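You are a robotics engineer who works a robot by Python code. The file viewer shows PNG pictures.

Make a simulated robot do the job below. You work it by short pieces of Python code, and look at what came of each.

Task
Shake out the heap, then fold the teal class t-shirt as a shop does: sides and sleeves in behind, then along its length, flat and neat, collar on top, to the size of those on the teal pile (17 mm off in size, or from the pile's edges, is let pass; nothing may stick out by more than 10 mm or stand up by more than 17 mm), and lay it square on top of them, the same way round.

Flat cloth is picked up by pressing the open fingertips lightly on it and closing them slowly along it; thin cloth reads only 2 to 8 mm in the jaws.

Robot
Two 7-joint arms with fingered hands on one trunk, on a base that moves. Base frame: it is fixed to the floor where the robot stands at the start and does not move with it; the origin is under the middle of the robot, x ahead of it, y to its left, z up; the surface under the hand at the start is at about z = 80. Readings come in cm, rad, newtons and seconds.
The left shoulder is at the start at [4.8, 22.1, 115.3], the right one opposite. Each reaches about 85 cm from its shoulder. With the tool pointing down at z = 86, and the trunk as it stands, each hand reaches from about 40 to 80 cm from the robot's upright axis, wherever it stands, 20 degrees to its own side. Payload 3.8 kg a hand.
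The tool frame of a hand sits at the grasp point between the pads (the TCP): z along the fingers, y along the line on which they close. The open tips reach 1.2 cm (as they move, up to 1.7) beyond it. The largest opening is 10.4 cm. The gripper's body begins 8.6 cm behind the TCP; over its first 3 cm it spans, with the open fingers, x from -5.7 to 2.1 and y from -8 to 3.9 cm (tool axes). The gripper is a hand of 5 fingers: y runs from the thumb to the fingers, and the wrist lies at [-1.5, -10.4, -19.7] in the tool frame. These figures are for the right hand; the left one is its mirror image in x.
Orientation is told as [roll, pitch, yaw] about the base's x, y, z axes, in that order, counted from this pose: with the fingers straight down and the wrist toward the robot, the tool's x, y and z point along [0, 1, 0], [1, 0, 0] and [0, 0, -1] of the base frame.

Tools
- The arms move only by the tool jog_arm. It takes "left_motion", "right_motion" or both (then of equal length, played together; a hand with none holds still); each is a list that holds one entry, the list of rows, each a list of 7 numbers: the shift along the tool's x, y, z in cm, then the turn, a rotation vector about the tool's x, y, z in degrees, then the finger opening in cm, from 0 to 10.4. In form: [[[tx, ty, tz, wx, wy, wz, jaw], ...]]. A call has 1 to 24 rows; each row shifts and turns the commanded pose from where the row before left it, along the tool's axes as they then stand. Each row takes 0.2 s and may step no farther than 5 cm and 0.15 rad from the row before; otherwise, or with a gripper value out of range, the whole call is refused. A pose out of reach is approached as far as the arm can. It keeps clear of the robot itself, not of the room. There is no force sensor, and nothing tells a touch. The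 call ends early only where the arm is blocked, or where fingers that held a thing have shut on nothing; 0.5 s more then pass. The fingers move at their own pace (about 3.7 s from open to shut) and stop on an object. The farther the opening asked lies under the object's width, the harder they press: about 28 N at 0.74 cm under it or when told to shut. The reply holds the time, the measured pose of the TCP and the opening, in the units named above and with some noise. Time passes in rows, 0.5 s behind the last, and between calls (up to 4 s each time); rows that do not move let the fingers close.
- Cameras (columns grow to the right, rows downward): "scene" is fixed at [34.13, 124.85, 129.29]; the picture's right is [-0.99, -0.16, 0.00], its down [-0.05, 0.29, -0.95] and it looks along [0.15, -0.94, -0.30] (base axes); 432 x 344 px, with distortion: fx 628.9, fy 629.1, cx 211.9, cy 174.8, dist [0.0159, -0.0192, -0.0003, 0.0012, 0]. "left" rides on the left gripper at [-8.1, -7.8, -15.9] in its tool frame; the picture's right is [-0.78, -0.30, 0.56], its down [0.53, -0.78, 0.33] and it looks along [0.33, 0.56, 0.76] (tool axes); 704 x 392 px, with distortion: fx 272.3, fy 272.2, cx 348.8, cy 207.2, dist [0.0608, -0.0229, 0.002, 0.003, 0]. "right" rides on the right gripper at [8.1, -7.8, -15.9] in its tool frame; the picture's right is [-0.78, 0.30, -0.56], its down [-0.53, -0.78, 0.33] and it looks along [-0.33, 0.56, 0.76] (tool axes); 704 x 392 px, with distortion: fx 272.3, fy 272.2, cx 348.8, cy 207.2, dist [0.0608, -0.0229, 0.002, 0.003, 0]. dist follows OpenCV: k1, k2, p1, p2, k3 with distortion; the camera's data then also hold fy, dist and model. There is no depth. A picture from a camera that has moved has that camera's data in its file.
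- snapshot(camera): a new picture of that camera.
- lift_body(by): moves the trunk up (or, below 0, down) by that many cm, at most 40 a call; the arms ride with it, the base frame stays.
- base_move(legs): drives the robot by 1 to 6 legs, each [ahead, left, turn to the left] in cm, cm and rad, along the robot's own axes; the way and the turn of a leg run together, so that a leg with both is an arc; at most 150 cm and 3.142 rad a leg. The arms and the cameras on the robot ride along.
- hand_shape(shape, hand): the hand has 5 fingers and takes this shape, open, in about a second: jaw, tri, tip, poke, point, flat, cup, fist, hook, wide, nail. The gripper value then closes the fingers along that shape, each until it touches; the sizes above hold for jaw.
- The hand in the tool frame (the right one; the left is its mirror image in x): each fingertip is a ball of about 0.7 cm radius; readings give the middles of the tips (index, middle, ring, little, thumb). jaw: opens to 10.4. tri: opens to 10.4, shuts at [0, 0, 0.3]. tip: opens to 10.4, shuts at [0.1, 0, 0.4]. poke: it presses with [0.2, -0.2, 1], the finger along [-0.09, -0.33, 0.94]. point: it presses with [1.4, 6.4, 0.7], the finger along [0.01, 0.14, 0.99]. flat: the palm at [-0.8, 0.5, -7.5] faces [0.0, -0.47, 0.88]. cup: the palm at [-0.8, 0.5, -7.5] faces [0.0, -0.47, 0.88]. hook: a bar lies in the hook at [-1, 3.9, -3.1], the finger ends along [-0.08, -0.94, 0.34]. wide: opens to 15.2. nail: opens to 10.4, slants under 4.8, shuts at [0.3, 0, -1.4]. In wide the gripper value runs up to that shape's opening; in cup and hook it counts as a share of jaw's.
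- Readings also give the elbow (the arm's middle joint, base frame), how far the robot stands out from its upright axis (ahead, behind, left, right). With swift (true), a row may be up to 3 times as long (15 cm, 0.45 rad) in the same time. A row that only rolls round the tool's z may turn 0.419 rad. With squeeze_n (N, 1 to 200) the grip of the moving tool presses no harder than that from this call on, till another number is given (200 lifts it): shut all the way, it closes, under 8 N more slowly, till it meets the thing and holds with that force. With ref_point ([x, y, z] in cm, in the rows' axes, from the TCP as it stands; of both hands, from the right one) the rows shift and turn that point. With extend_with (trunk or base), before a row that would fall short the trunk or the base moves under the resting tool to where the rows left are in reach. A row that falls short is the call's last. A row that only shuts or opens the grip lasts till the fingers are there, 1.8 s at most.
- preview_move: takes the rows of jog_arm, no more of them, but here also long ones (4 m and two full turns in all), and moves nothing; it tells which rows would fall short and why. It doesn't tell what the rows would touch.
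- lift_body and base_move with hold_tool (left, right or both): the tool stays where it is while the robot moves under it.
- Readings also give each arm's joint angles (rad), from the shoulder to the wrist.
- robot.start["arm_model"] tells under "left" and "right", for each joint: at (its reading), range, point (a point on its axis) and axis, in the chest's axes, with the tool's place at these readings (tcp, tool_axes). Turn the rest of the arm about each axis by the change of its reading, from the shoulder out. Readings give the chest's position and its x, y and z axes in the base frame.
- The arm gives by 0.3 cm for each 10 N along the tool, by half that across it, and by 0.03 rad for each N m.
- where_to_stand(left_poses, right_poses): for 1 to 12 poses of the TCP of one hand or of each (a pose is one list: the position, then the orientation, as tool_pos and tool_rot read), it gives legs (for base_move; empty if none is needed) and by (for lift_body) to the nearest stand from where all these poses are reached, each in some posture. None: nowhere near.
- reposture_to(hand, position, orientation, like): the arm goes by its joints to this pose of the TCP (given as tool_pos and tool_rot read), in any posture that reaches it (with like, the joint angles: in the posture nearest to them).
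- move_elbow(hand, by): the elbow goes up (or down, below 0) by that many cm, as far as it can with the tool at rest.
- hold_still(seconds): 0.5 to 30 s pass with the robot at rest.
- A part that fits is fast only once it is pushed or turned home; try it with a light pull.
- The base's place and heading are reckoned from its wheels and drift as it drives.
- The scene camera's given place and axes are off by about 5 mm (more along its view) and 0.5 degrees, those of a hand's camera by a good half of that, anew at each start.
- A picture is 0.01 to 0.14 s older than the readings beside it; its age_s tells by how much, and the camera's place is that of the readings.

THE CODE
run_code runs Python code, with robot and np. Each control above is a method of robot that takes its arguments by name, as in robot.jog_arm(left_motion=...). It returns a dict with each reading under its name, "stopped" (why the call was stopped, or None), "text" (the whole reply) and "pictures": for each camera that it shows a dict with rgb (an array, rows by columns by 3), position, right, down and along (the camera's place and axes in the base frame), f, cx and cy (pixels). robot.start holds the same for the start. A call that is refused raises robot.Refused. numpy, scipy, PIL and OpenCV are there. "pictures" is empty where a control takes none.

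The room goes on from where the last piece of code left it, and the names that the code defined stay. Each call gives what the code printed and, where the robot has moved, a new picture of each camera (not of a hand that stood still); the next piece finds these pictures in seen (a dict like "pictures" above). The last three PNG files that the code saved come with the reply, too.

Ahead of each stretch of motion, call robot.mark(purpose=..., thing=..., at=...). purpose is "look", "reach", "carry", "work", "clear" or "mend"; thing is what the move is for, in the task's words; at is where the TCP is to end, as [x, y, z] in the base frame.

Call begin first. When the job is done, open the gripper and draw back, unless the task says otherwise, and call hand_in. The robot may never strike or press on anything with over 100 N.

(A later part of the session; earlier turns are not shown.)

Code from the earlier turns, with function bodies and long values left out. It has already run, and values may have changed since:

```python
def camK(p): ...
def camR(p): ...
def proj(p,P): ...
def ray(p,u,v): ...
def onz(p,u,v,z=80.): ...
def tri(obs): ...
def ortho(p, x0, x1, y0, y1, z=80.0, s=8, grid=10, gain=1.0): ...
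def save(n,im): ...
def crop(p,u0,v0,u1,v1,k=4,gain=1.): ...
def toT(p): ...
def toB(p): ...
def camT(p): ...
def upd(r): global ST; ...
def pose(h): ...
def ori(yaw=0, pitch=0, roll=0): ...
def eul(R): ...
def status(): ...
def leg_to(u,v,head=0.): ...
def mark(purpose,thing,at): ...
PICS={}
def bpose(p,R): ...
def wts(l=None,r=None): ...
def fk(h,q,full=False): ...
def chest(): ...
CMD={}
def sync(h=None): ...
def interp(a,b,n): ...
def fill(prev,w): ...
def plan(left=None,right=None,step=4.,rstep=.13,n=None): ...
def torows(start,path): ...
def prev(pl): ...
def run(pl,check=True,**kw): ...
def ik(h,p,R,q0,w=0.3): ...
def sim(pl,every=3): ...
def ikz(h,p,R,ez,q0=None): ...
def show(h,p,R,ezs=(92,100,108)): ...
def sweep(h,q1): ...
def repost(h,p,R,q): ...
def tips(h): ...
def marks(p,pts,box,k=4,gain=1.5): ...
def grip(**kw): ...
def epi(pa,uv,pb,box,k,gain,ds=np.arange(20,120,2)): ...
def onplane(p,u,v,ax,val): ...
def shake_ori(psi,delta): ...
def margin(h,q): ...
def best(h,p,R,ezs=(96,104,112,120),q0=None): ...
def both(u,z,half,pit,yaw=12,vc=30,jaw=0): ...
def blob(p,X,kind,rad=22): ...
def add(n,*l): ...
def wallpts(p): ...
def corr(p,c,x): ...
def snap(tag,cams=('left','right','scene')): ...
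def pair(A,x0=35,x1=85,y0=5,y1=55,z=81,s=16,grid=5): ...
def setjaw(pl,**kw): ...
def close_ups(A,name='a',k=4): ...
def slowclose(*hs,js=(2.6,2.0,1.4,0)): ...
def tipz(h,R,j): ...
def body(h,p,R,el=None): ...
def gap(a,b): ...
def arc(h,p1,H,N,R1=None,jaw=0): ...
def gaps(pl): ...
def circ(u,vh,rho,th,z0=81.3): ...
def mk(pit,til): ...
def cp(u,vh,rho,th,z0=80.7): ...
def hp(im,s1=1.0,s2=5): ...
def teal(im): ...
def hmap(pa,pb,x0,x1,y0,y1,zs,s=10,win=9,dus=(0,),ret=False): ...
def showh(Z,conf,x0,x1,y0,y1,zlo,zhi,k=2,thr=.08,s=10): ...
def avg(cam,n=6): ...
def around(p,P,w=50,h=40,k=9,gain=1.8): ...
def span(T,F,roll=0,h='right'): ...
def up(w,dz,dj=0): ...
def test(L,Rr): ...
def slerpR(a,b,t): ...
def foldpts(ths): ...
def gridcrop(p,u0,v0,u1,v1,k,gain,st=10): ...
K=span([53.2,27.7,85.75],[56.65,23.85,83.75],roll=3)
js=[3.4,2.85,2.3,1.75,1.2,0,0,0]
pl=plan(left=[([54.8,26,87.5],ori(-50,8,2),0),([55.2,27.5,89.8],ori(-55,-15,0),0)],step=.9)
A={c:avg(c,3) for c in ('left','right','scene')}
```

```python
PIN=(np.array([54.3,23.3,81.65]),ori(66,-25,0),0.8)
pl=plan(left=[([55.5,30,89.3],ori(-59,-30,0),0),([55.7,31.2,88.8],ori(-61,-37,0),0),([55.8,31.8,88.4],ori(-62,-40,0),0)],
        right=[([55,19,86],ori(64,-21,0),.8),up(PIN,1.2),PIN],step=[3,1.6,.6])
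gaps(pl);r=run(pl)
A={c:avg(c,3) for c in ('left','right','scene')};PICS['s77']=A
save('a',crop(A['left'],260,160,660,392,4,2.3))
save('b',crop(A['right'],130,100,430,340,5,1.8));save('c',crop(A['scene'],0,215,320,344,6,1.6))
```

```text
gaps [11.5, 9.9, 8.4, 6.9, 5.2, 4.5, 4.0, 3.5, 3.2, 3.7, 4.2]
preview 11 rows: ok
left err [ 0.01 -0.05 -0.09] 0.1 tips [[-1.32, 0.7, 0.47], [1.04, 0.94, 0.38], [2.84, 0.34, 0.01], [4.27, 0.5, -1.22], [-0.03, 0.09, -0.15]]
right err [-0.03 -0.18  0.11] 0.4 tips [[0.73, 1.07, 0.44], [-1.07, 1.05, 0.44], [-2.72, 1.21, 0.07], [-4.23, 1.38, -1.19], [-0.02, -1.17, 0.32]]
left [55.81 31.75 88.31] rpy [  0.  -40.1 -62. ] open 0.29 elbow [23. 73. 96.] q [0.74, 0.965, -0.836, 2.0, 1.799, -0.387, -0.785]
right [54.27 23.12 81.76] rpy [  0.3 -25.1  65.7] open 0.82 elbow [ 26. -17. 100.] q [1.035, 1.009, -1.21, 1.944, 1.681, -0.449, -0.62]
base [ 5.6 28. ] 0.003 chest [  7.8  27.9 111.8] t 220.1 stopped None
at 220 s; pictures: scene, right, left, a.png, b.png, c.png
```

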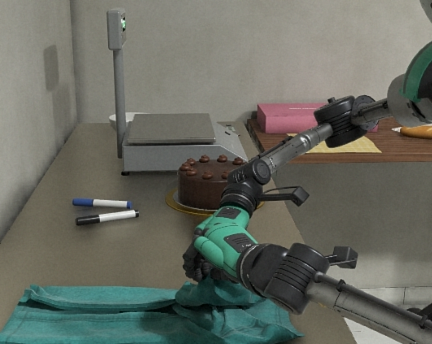

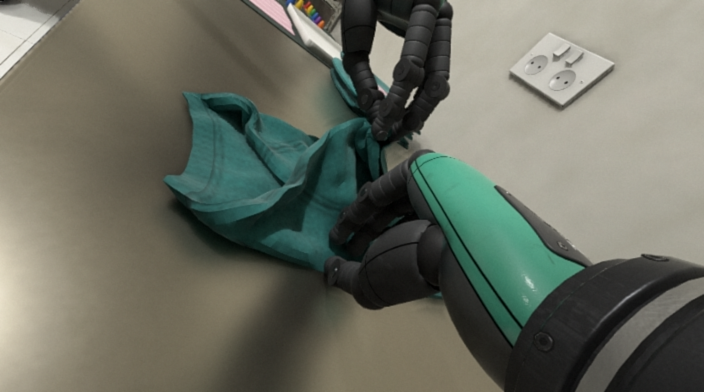

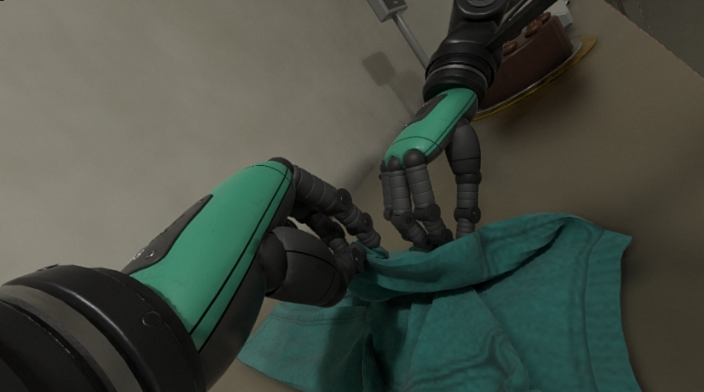

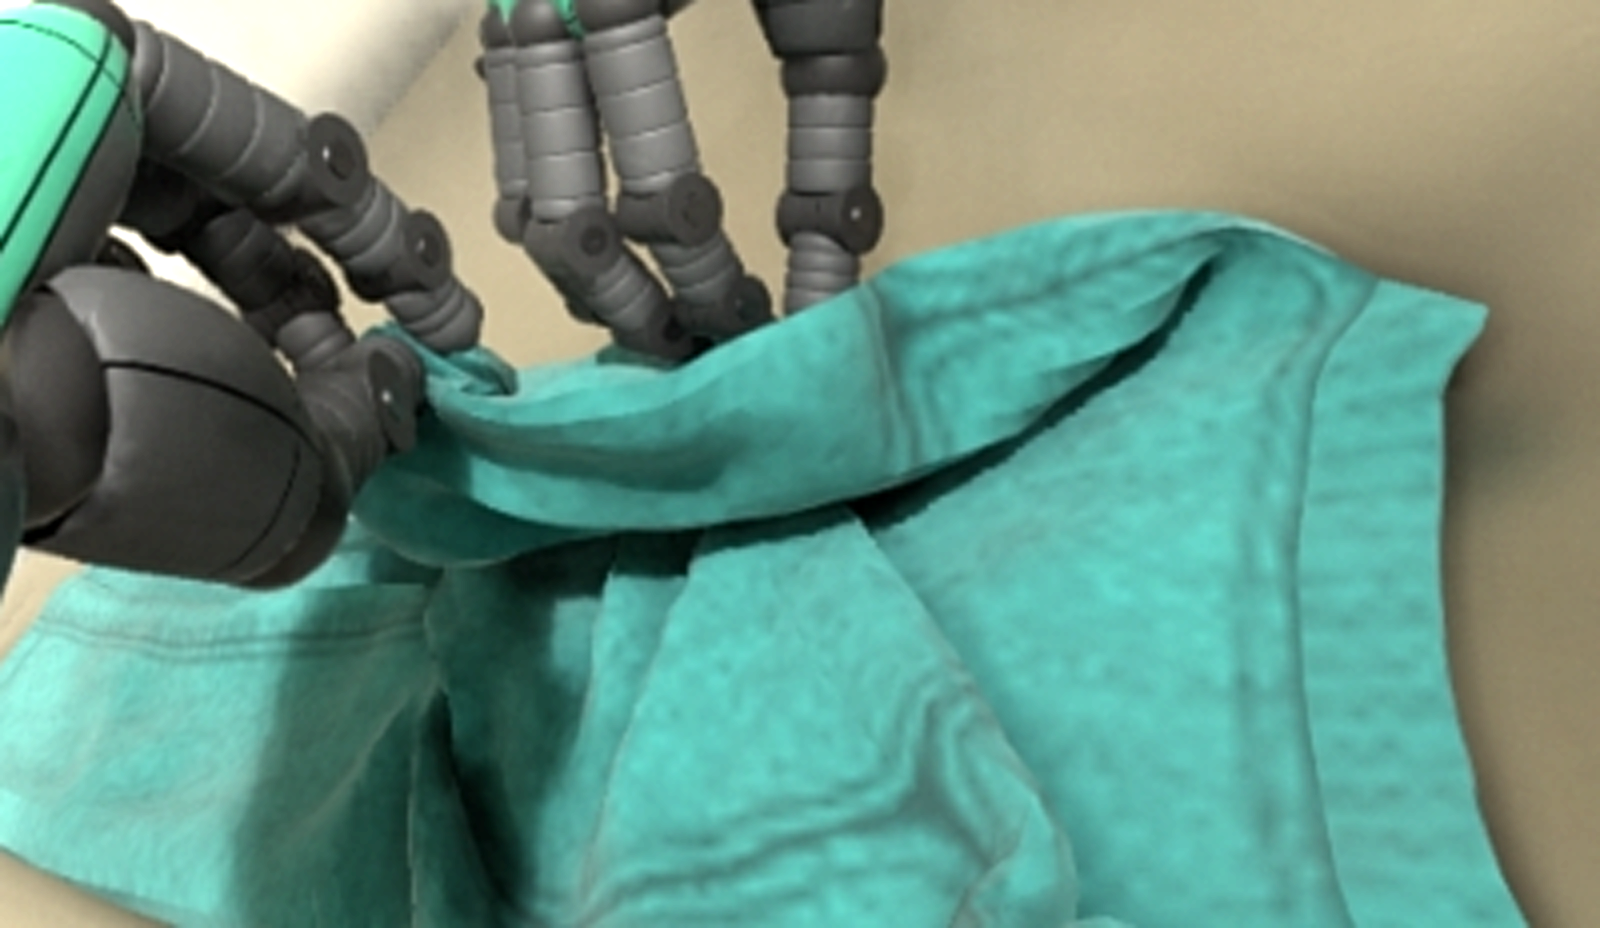

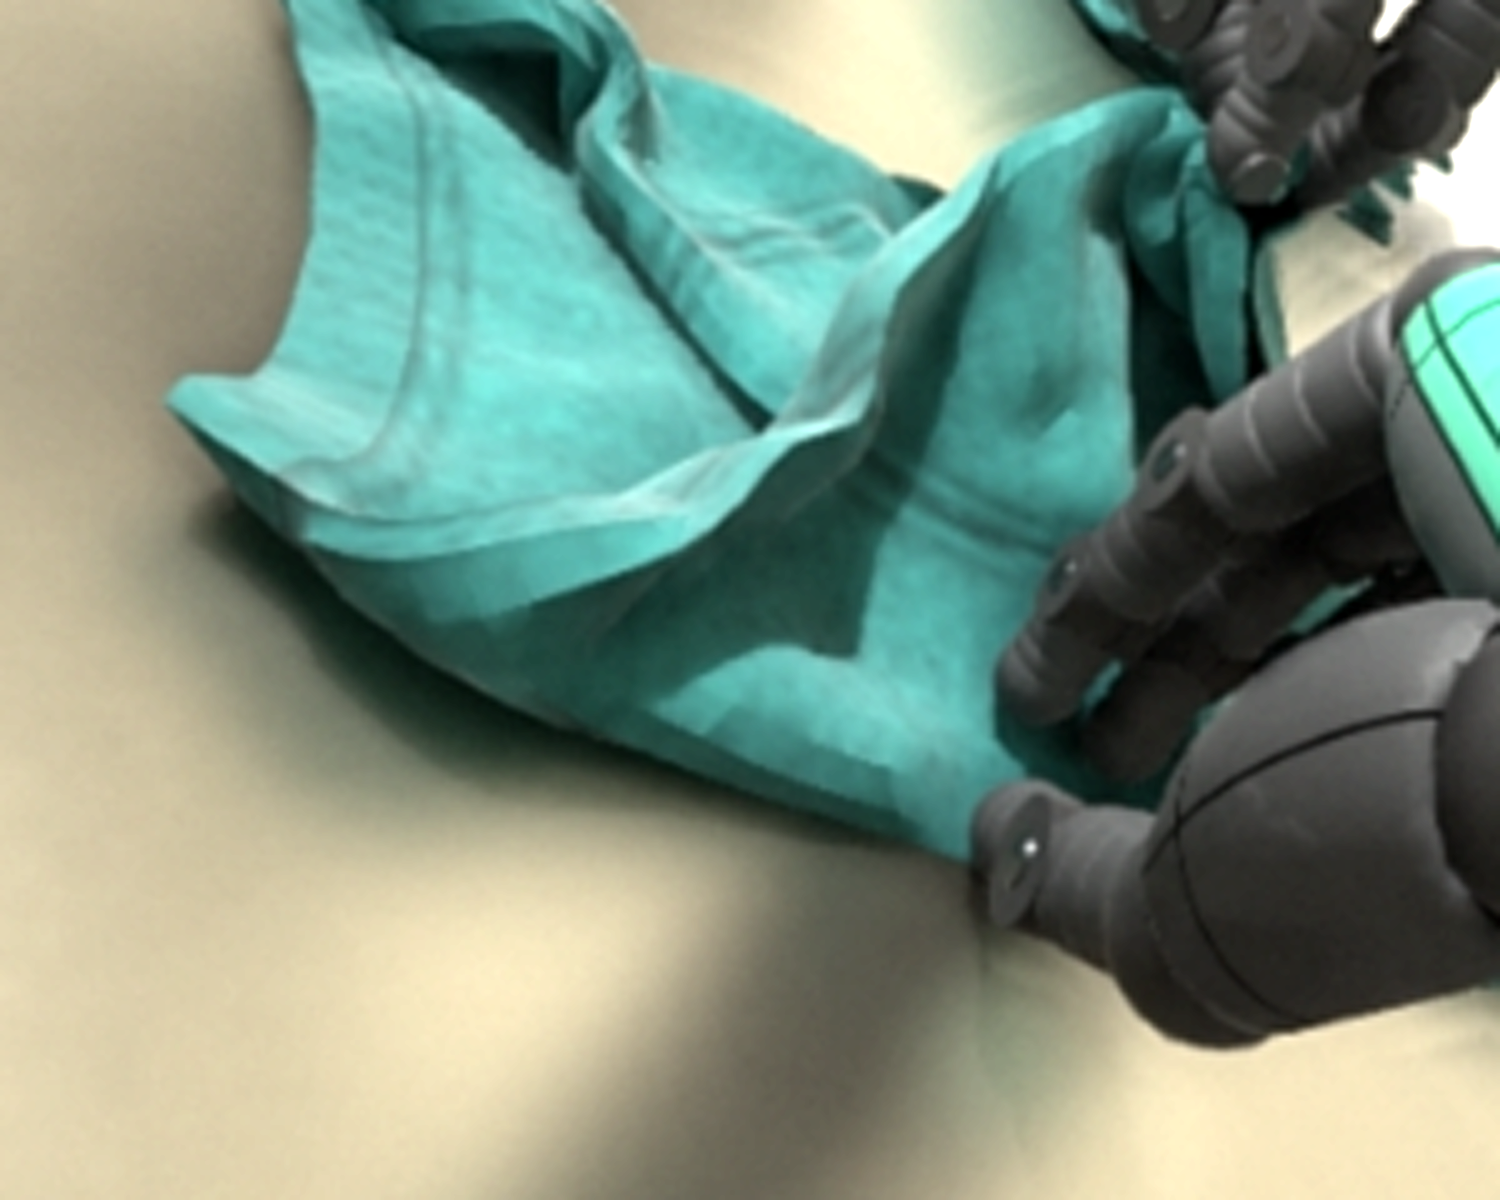

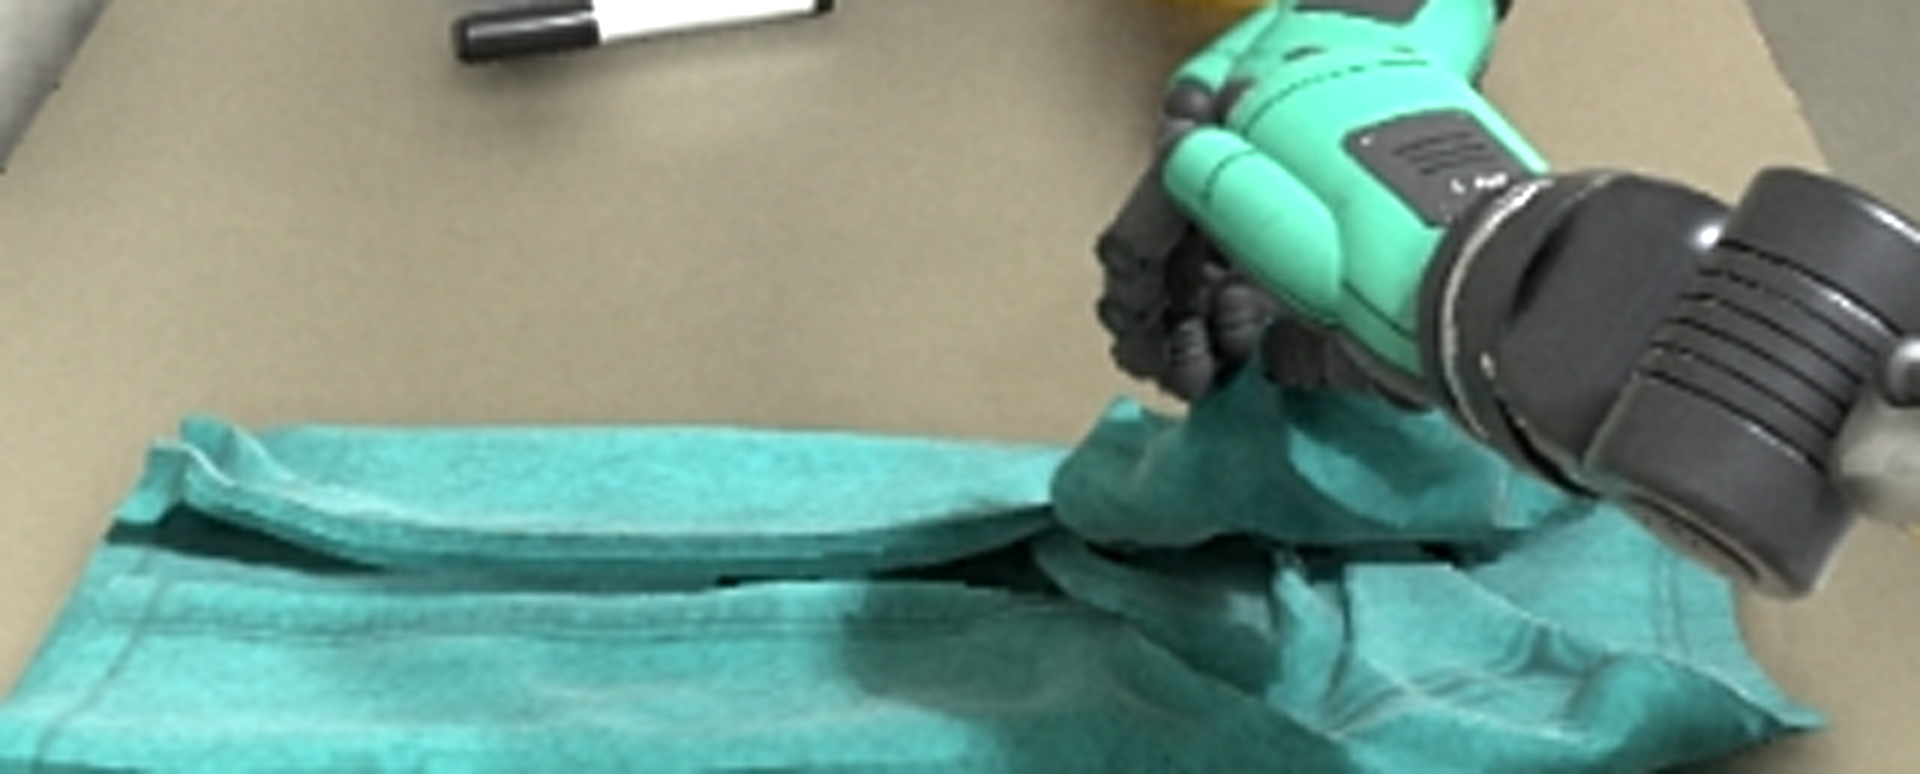

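```python
pl=plan(left=[([55.6,34,87],ori(-68,-47,0),0),([55.4,35.3,85],ori(-72,-52,0),0)],step=.8)
r=run(pl)
A={c:avg(c,3) for c in ('left','right','scene')};PICS['s78']=A
save('a',crop(A['left'],260,160,660,392,4,2.3))
save('b',crop(A['right'],130,60,430,300,5,1.8));save('c',crop(A['scene'],0,215,320,344,6,1.6))
```

```text
preview 7 rows: ok
left err [-0.02 -0.03 -0.08] 0.3 tips [[-1.32, 0.7, 0.47], [1.17, 1.05, 0.41], [2.78, 0.23, -0.01], [4.27, 0.5, -1.22], [-0.06, 0.15, -0.15]]
left [55.38 35.27 84.92] rpy [  0.  -52.3 -72. ] open 0.26 elbow [20. 69. 90.] q [0.433, 0.763, -0.487, 1.728, 2.323, -0.801, -1.536]
right [54.27 23.11 81.78] rpy [  0.3 -25.1  65.8] open 0.84 elbow [ 26. -17. 100.] q [1.035, 1.009, -1.21, 1.946, 1.681, -0.449, -0.618]
base [ 5.6 28. ] 0.003 chest [  7.8  27.9 111.8] t 222.1 stopped None
at 222 s; pictures: scene, left, a.png, b.png, c.png
```

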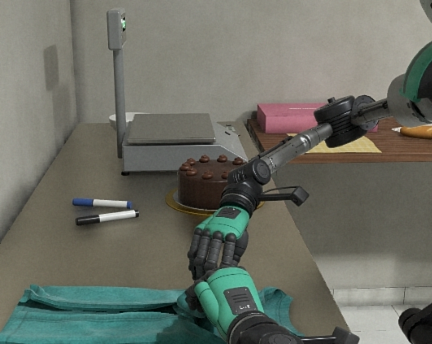

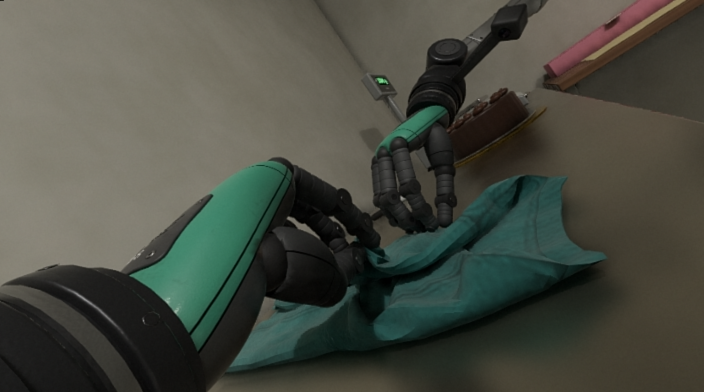

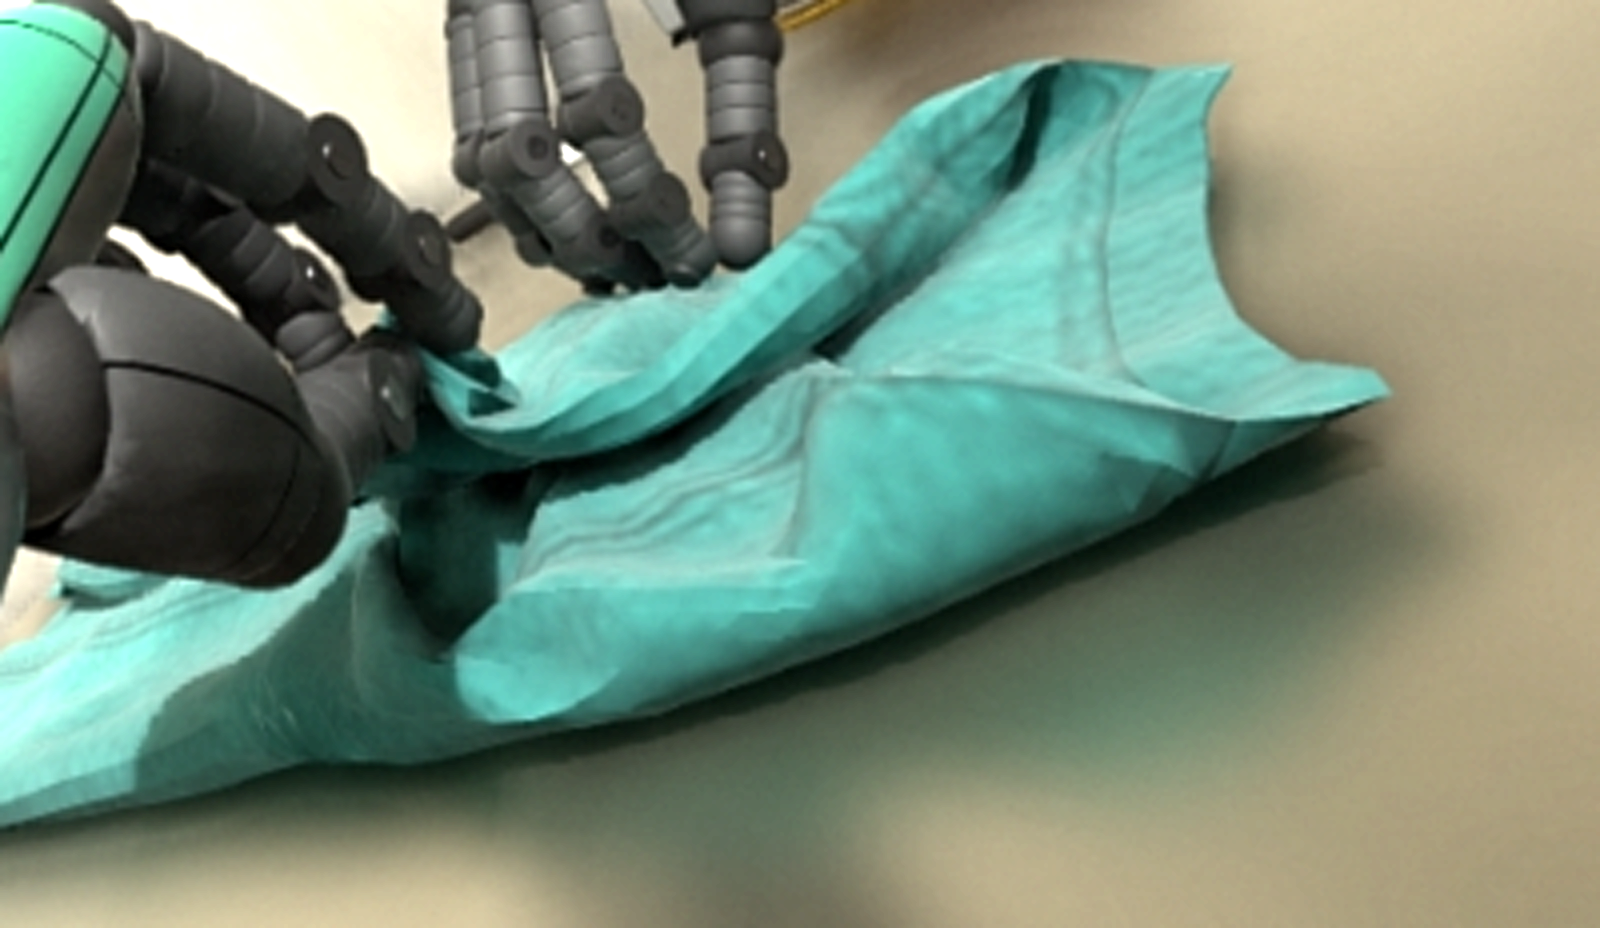

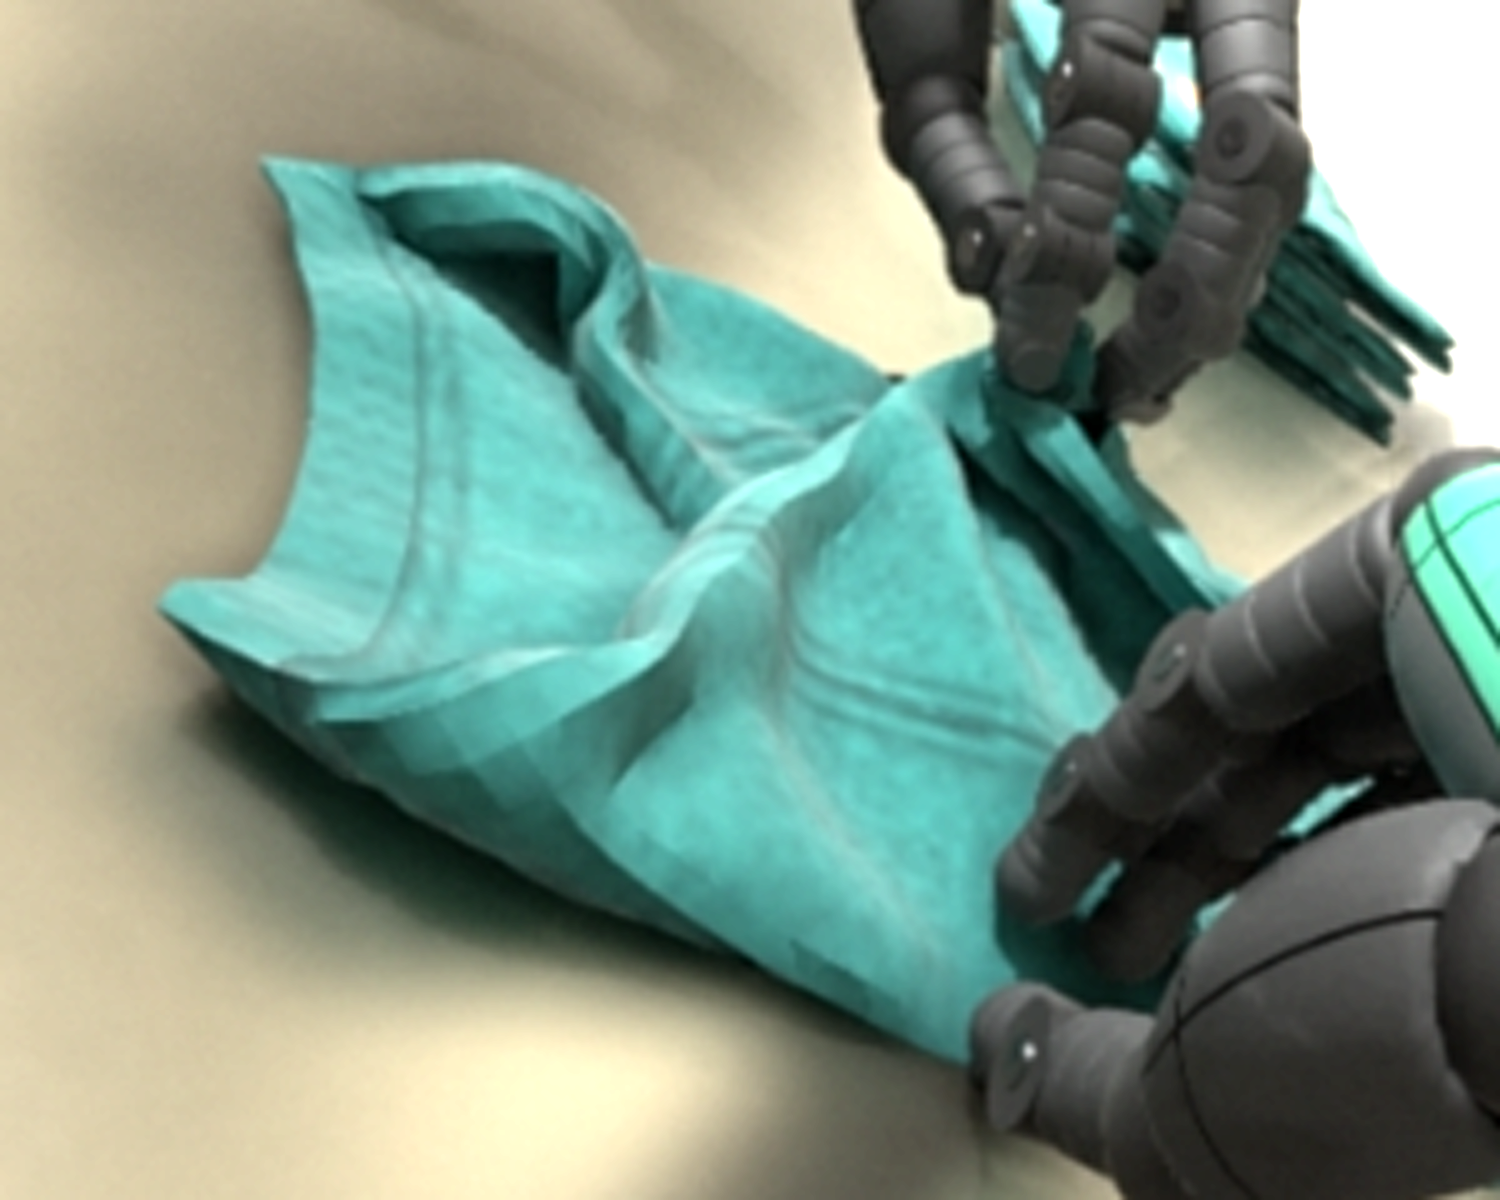

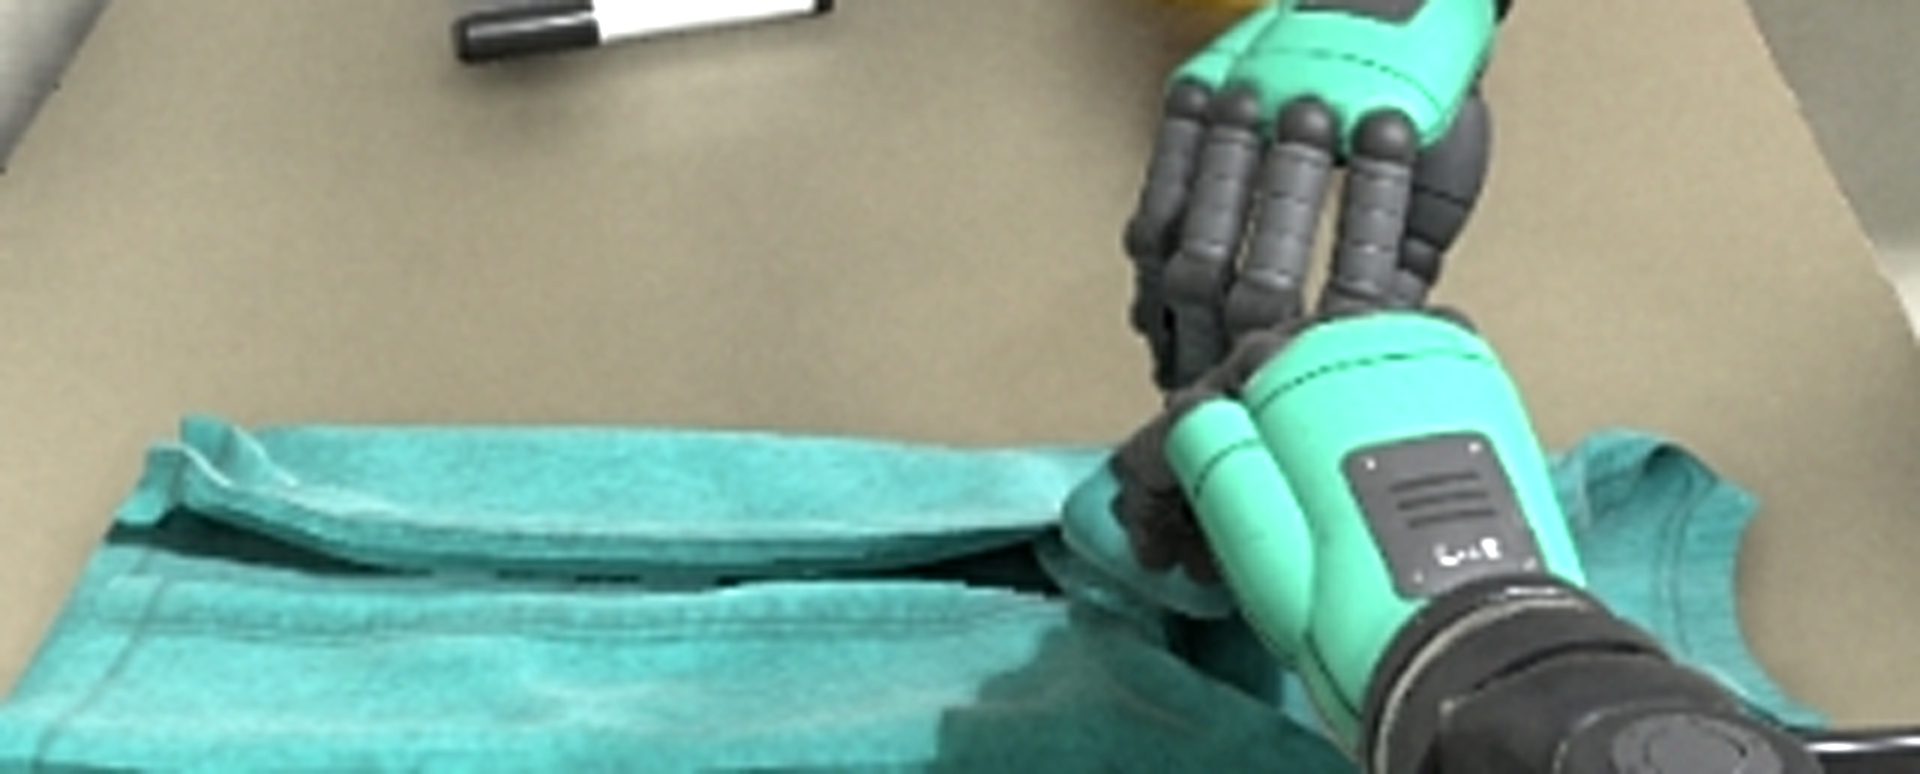

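```python
mark('clear','right sleeve of the teal t-shirt',[58,41,97])
l0,r0=CMD['left'],CMD['right']
r=run({'left':[(l0[0]+[0,.1*i,.12*i],l0[1],2.0) for i in range(1,5)]},check=False)
l0=CMD['left']
pl=plan(left=[(l0[0]+[0,1.8,.8],l0[1],2.2),(l0[0]+[0,3.5,3.5],ori(-68,-40,0),2),([58,42,97],ori(-50,-8,0),1.5)],
        right=[r0,up(r0,2),([55,15,92],ori(62,-4,0),1.5)],step=[1,1.6,3])
gaps(pl);r=run(pl)
A={c:avg(c,4) for c in ('left','right','scene')};PICS['s79']=A
save('a',pair(A,38,92,12,44,z=82,s=24))
save('b',np.hstack([around(A['left'],[54,29,82],100,80,5,2.2),around(A['right'],[54,29,82],100,80,5,1.8)]));save('c',crop(A['scene'],0,230,320,344,6,1.6))
```

```text
left err [ 0.02  0.06 -0.07] 0.2 tips [[-0.67, 1.69, 0.44], [1.04, 1.75, 0.45], [2.84, 1.85, -0.03], [4.36, 2.0, -1.22], [0.0, -1.82, 0.27]]
left [55.42 35.76 85.41] rpy [  0.1 -52.2 -72. ] open 1.9 elbow [20. 70. 91.] q [0.435, 0.775, -0.476, 1.735, 2.327, -0.806, -1.525]
right [54.27 23.11 81.8 ] rpy [  0.3 -25.1  65.8] open 0.7 elbow [ 26. -17. 100.] q [1.035, 1.011, -1.21, 1.946, 1.681, -0.449, -0.618]
base [ 5.6 28. ] 0.003 chest [  7.8  27.9 111.8] t 223.4 stopped None
gaps [8.1, 9.0, 9.8, 10.6, 12.5, 14.4, 16.4, 18.1, 19.7]
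preview 9 rows: ok
left err [ 0.05  0.1  -0.07] 0.1 tips [[-0.61, 1.4, 0.43], [1.05, 1.49, 0.39], [2.9, 1.51, 0.05], [4.27, 1.76, -1.25], [0.03, -1.64, 0.26]]
right err [-0.04 -0.25  0.12] 0.4 tips [[0.54, 1.41, 0.38], [-1.08, 1.42, 0.36], [-2.8, 1.54, 0.06], [-4.3, 1.7, -1.18], [-0.04, -1.48, 0.31]]
left [58.05 42.1  96.93] rpy [  0.1  -8.  -50.1] open 1.46 elbow [ 28.  74. 104.] q [1.244, 1.021, -0.857, 1.965, 1.464, -1.129, -0.054]
right [54.96 14.75 92.12] rpy [ 0.4 -4.1 61.9] open 1.32 elbow [ 27. -19. 107.] q [1.395, 1.093, -1.161, 1.976, 1.644, -1.021, -0.274]
base [ 5.6 28. ] 0.004 chest [  7.8  27.9 111.8] t 226.0 stopped None
at 226 s; pictures: scene, right, left, a.png, b.png, c.png
```

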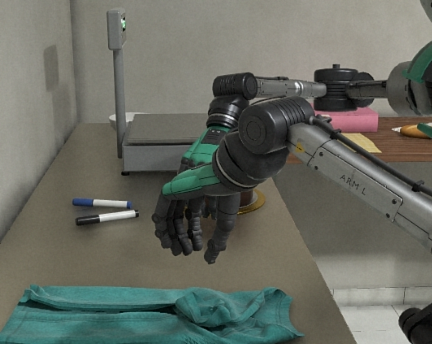

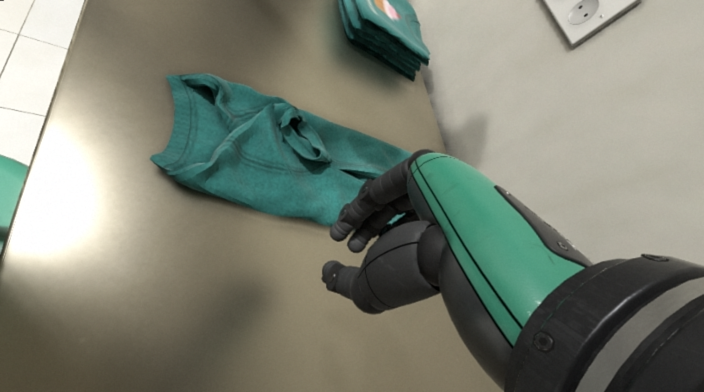

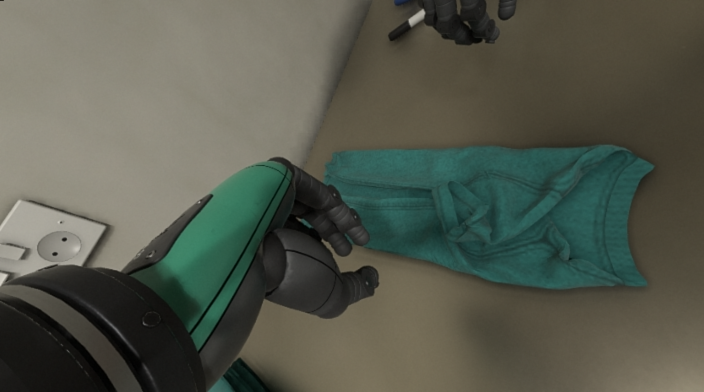

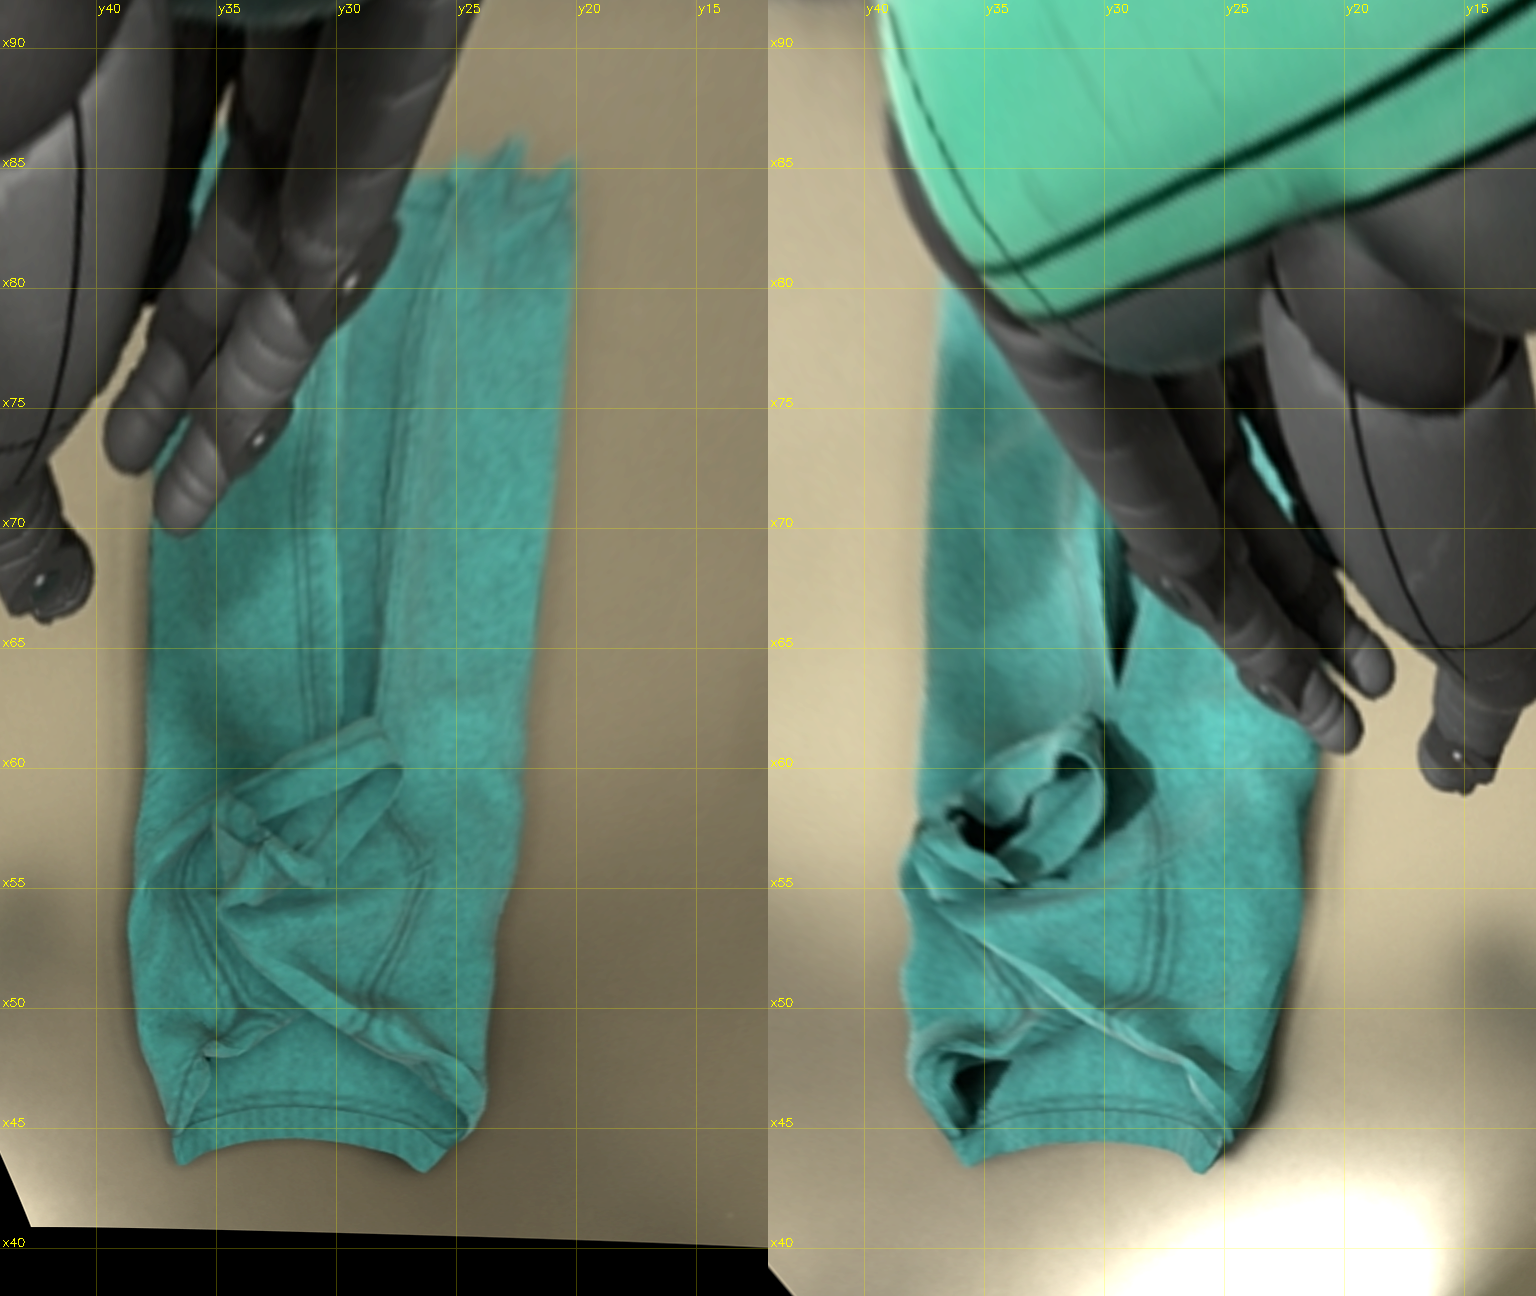

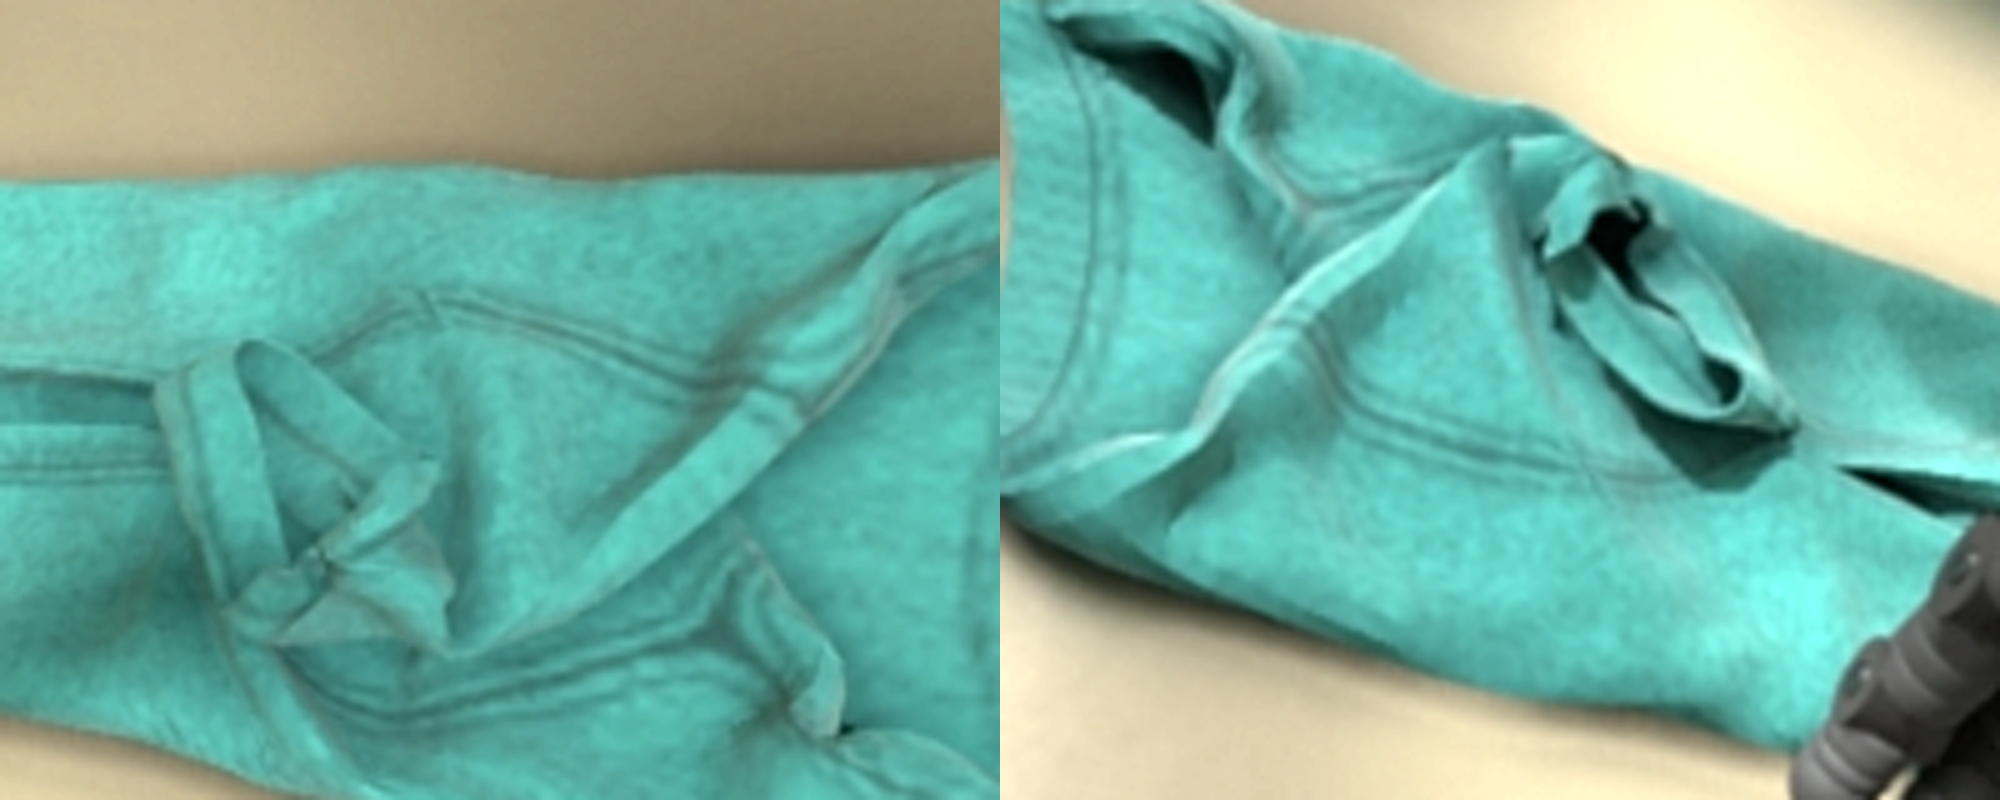

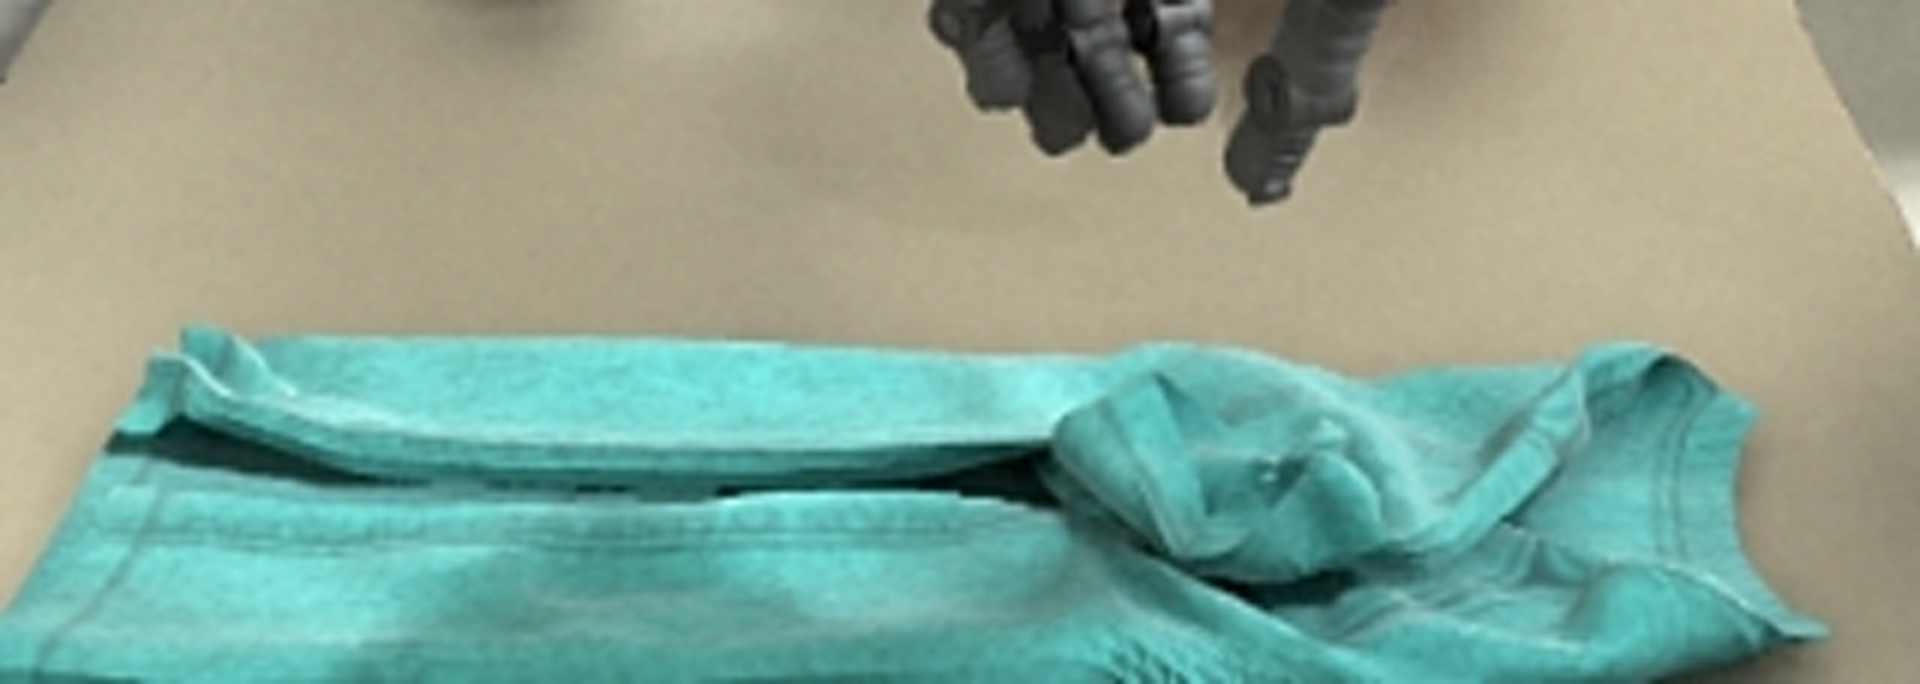

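```python
Z,conf,du=hmap(A['left'],A['right'],42,70,19,41,np.arange(79.8,87,.15),win=6,dus=(-.3,-.15,0,.15,.3));print(du)
save('a',showh(Z,conf,42,70,19,41,80.5,86,k=4))
def gaz(p,P,w,h,k,g):
    uv=proj(p,np.array([P],float))[0].round().astype(int);H,W=p['rgb'].shape[:2]
    u0=int(np.clip(uv[0]-w,0,W-2*w));v0=int(np.clip(uv[1]-h,0,H-2*h));return gridcrop(p,u0,v0,u0+2*w,v0+2*h,k,g)
save('b',np.hstack([gaz(A['left'],[57,32,84],40,40,12,2.3),gaz(A['right'],[57,32,84],40,40,12,1.9)]))
save('c',gaz(A['scene'],[57,32,84],45,28,16,1.8))
```

```text
-0.15
at 226 s; pictures: a.png, b.png, c.png
```

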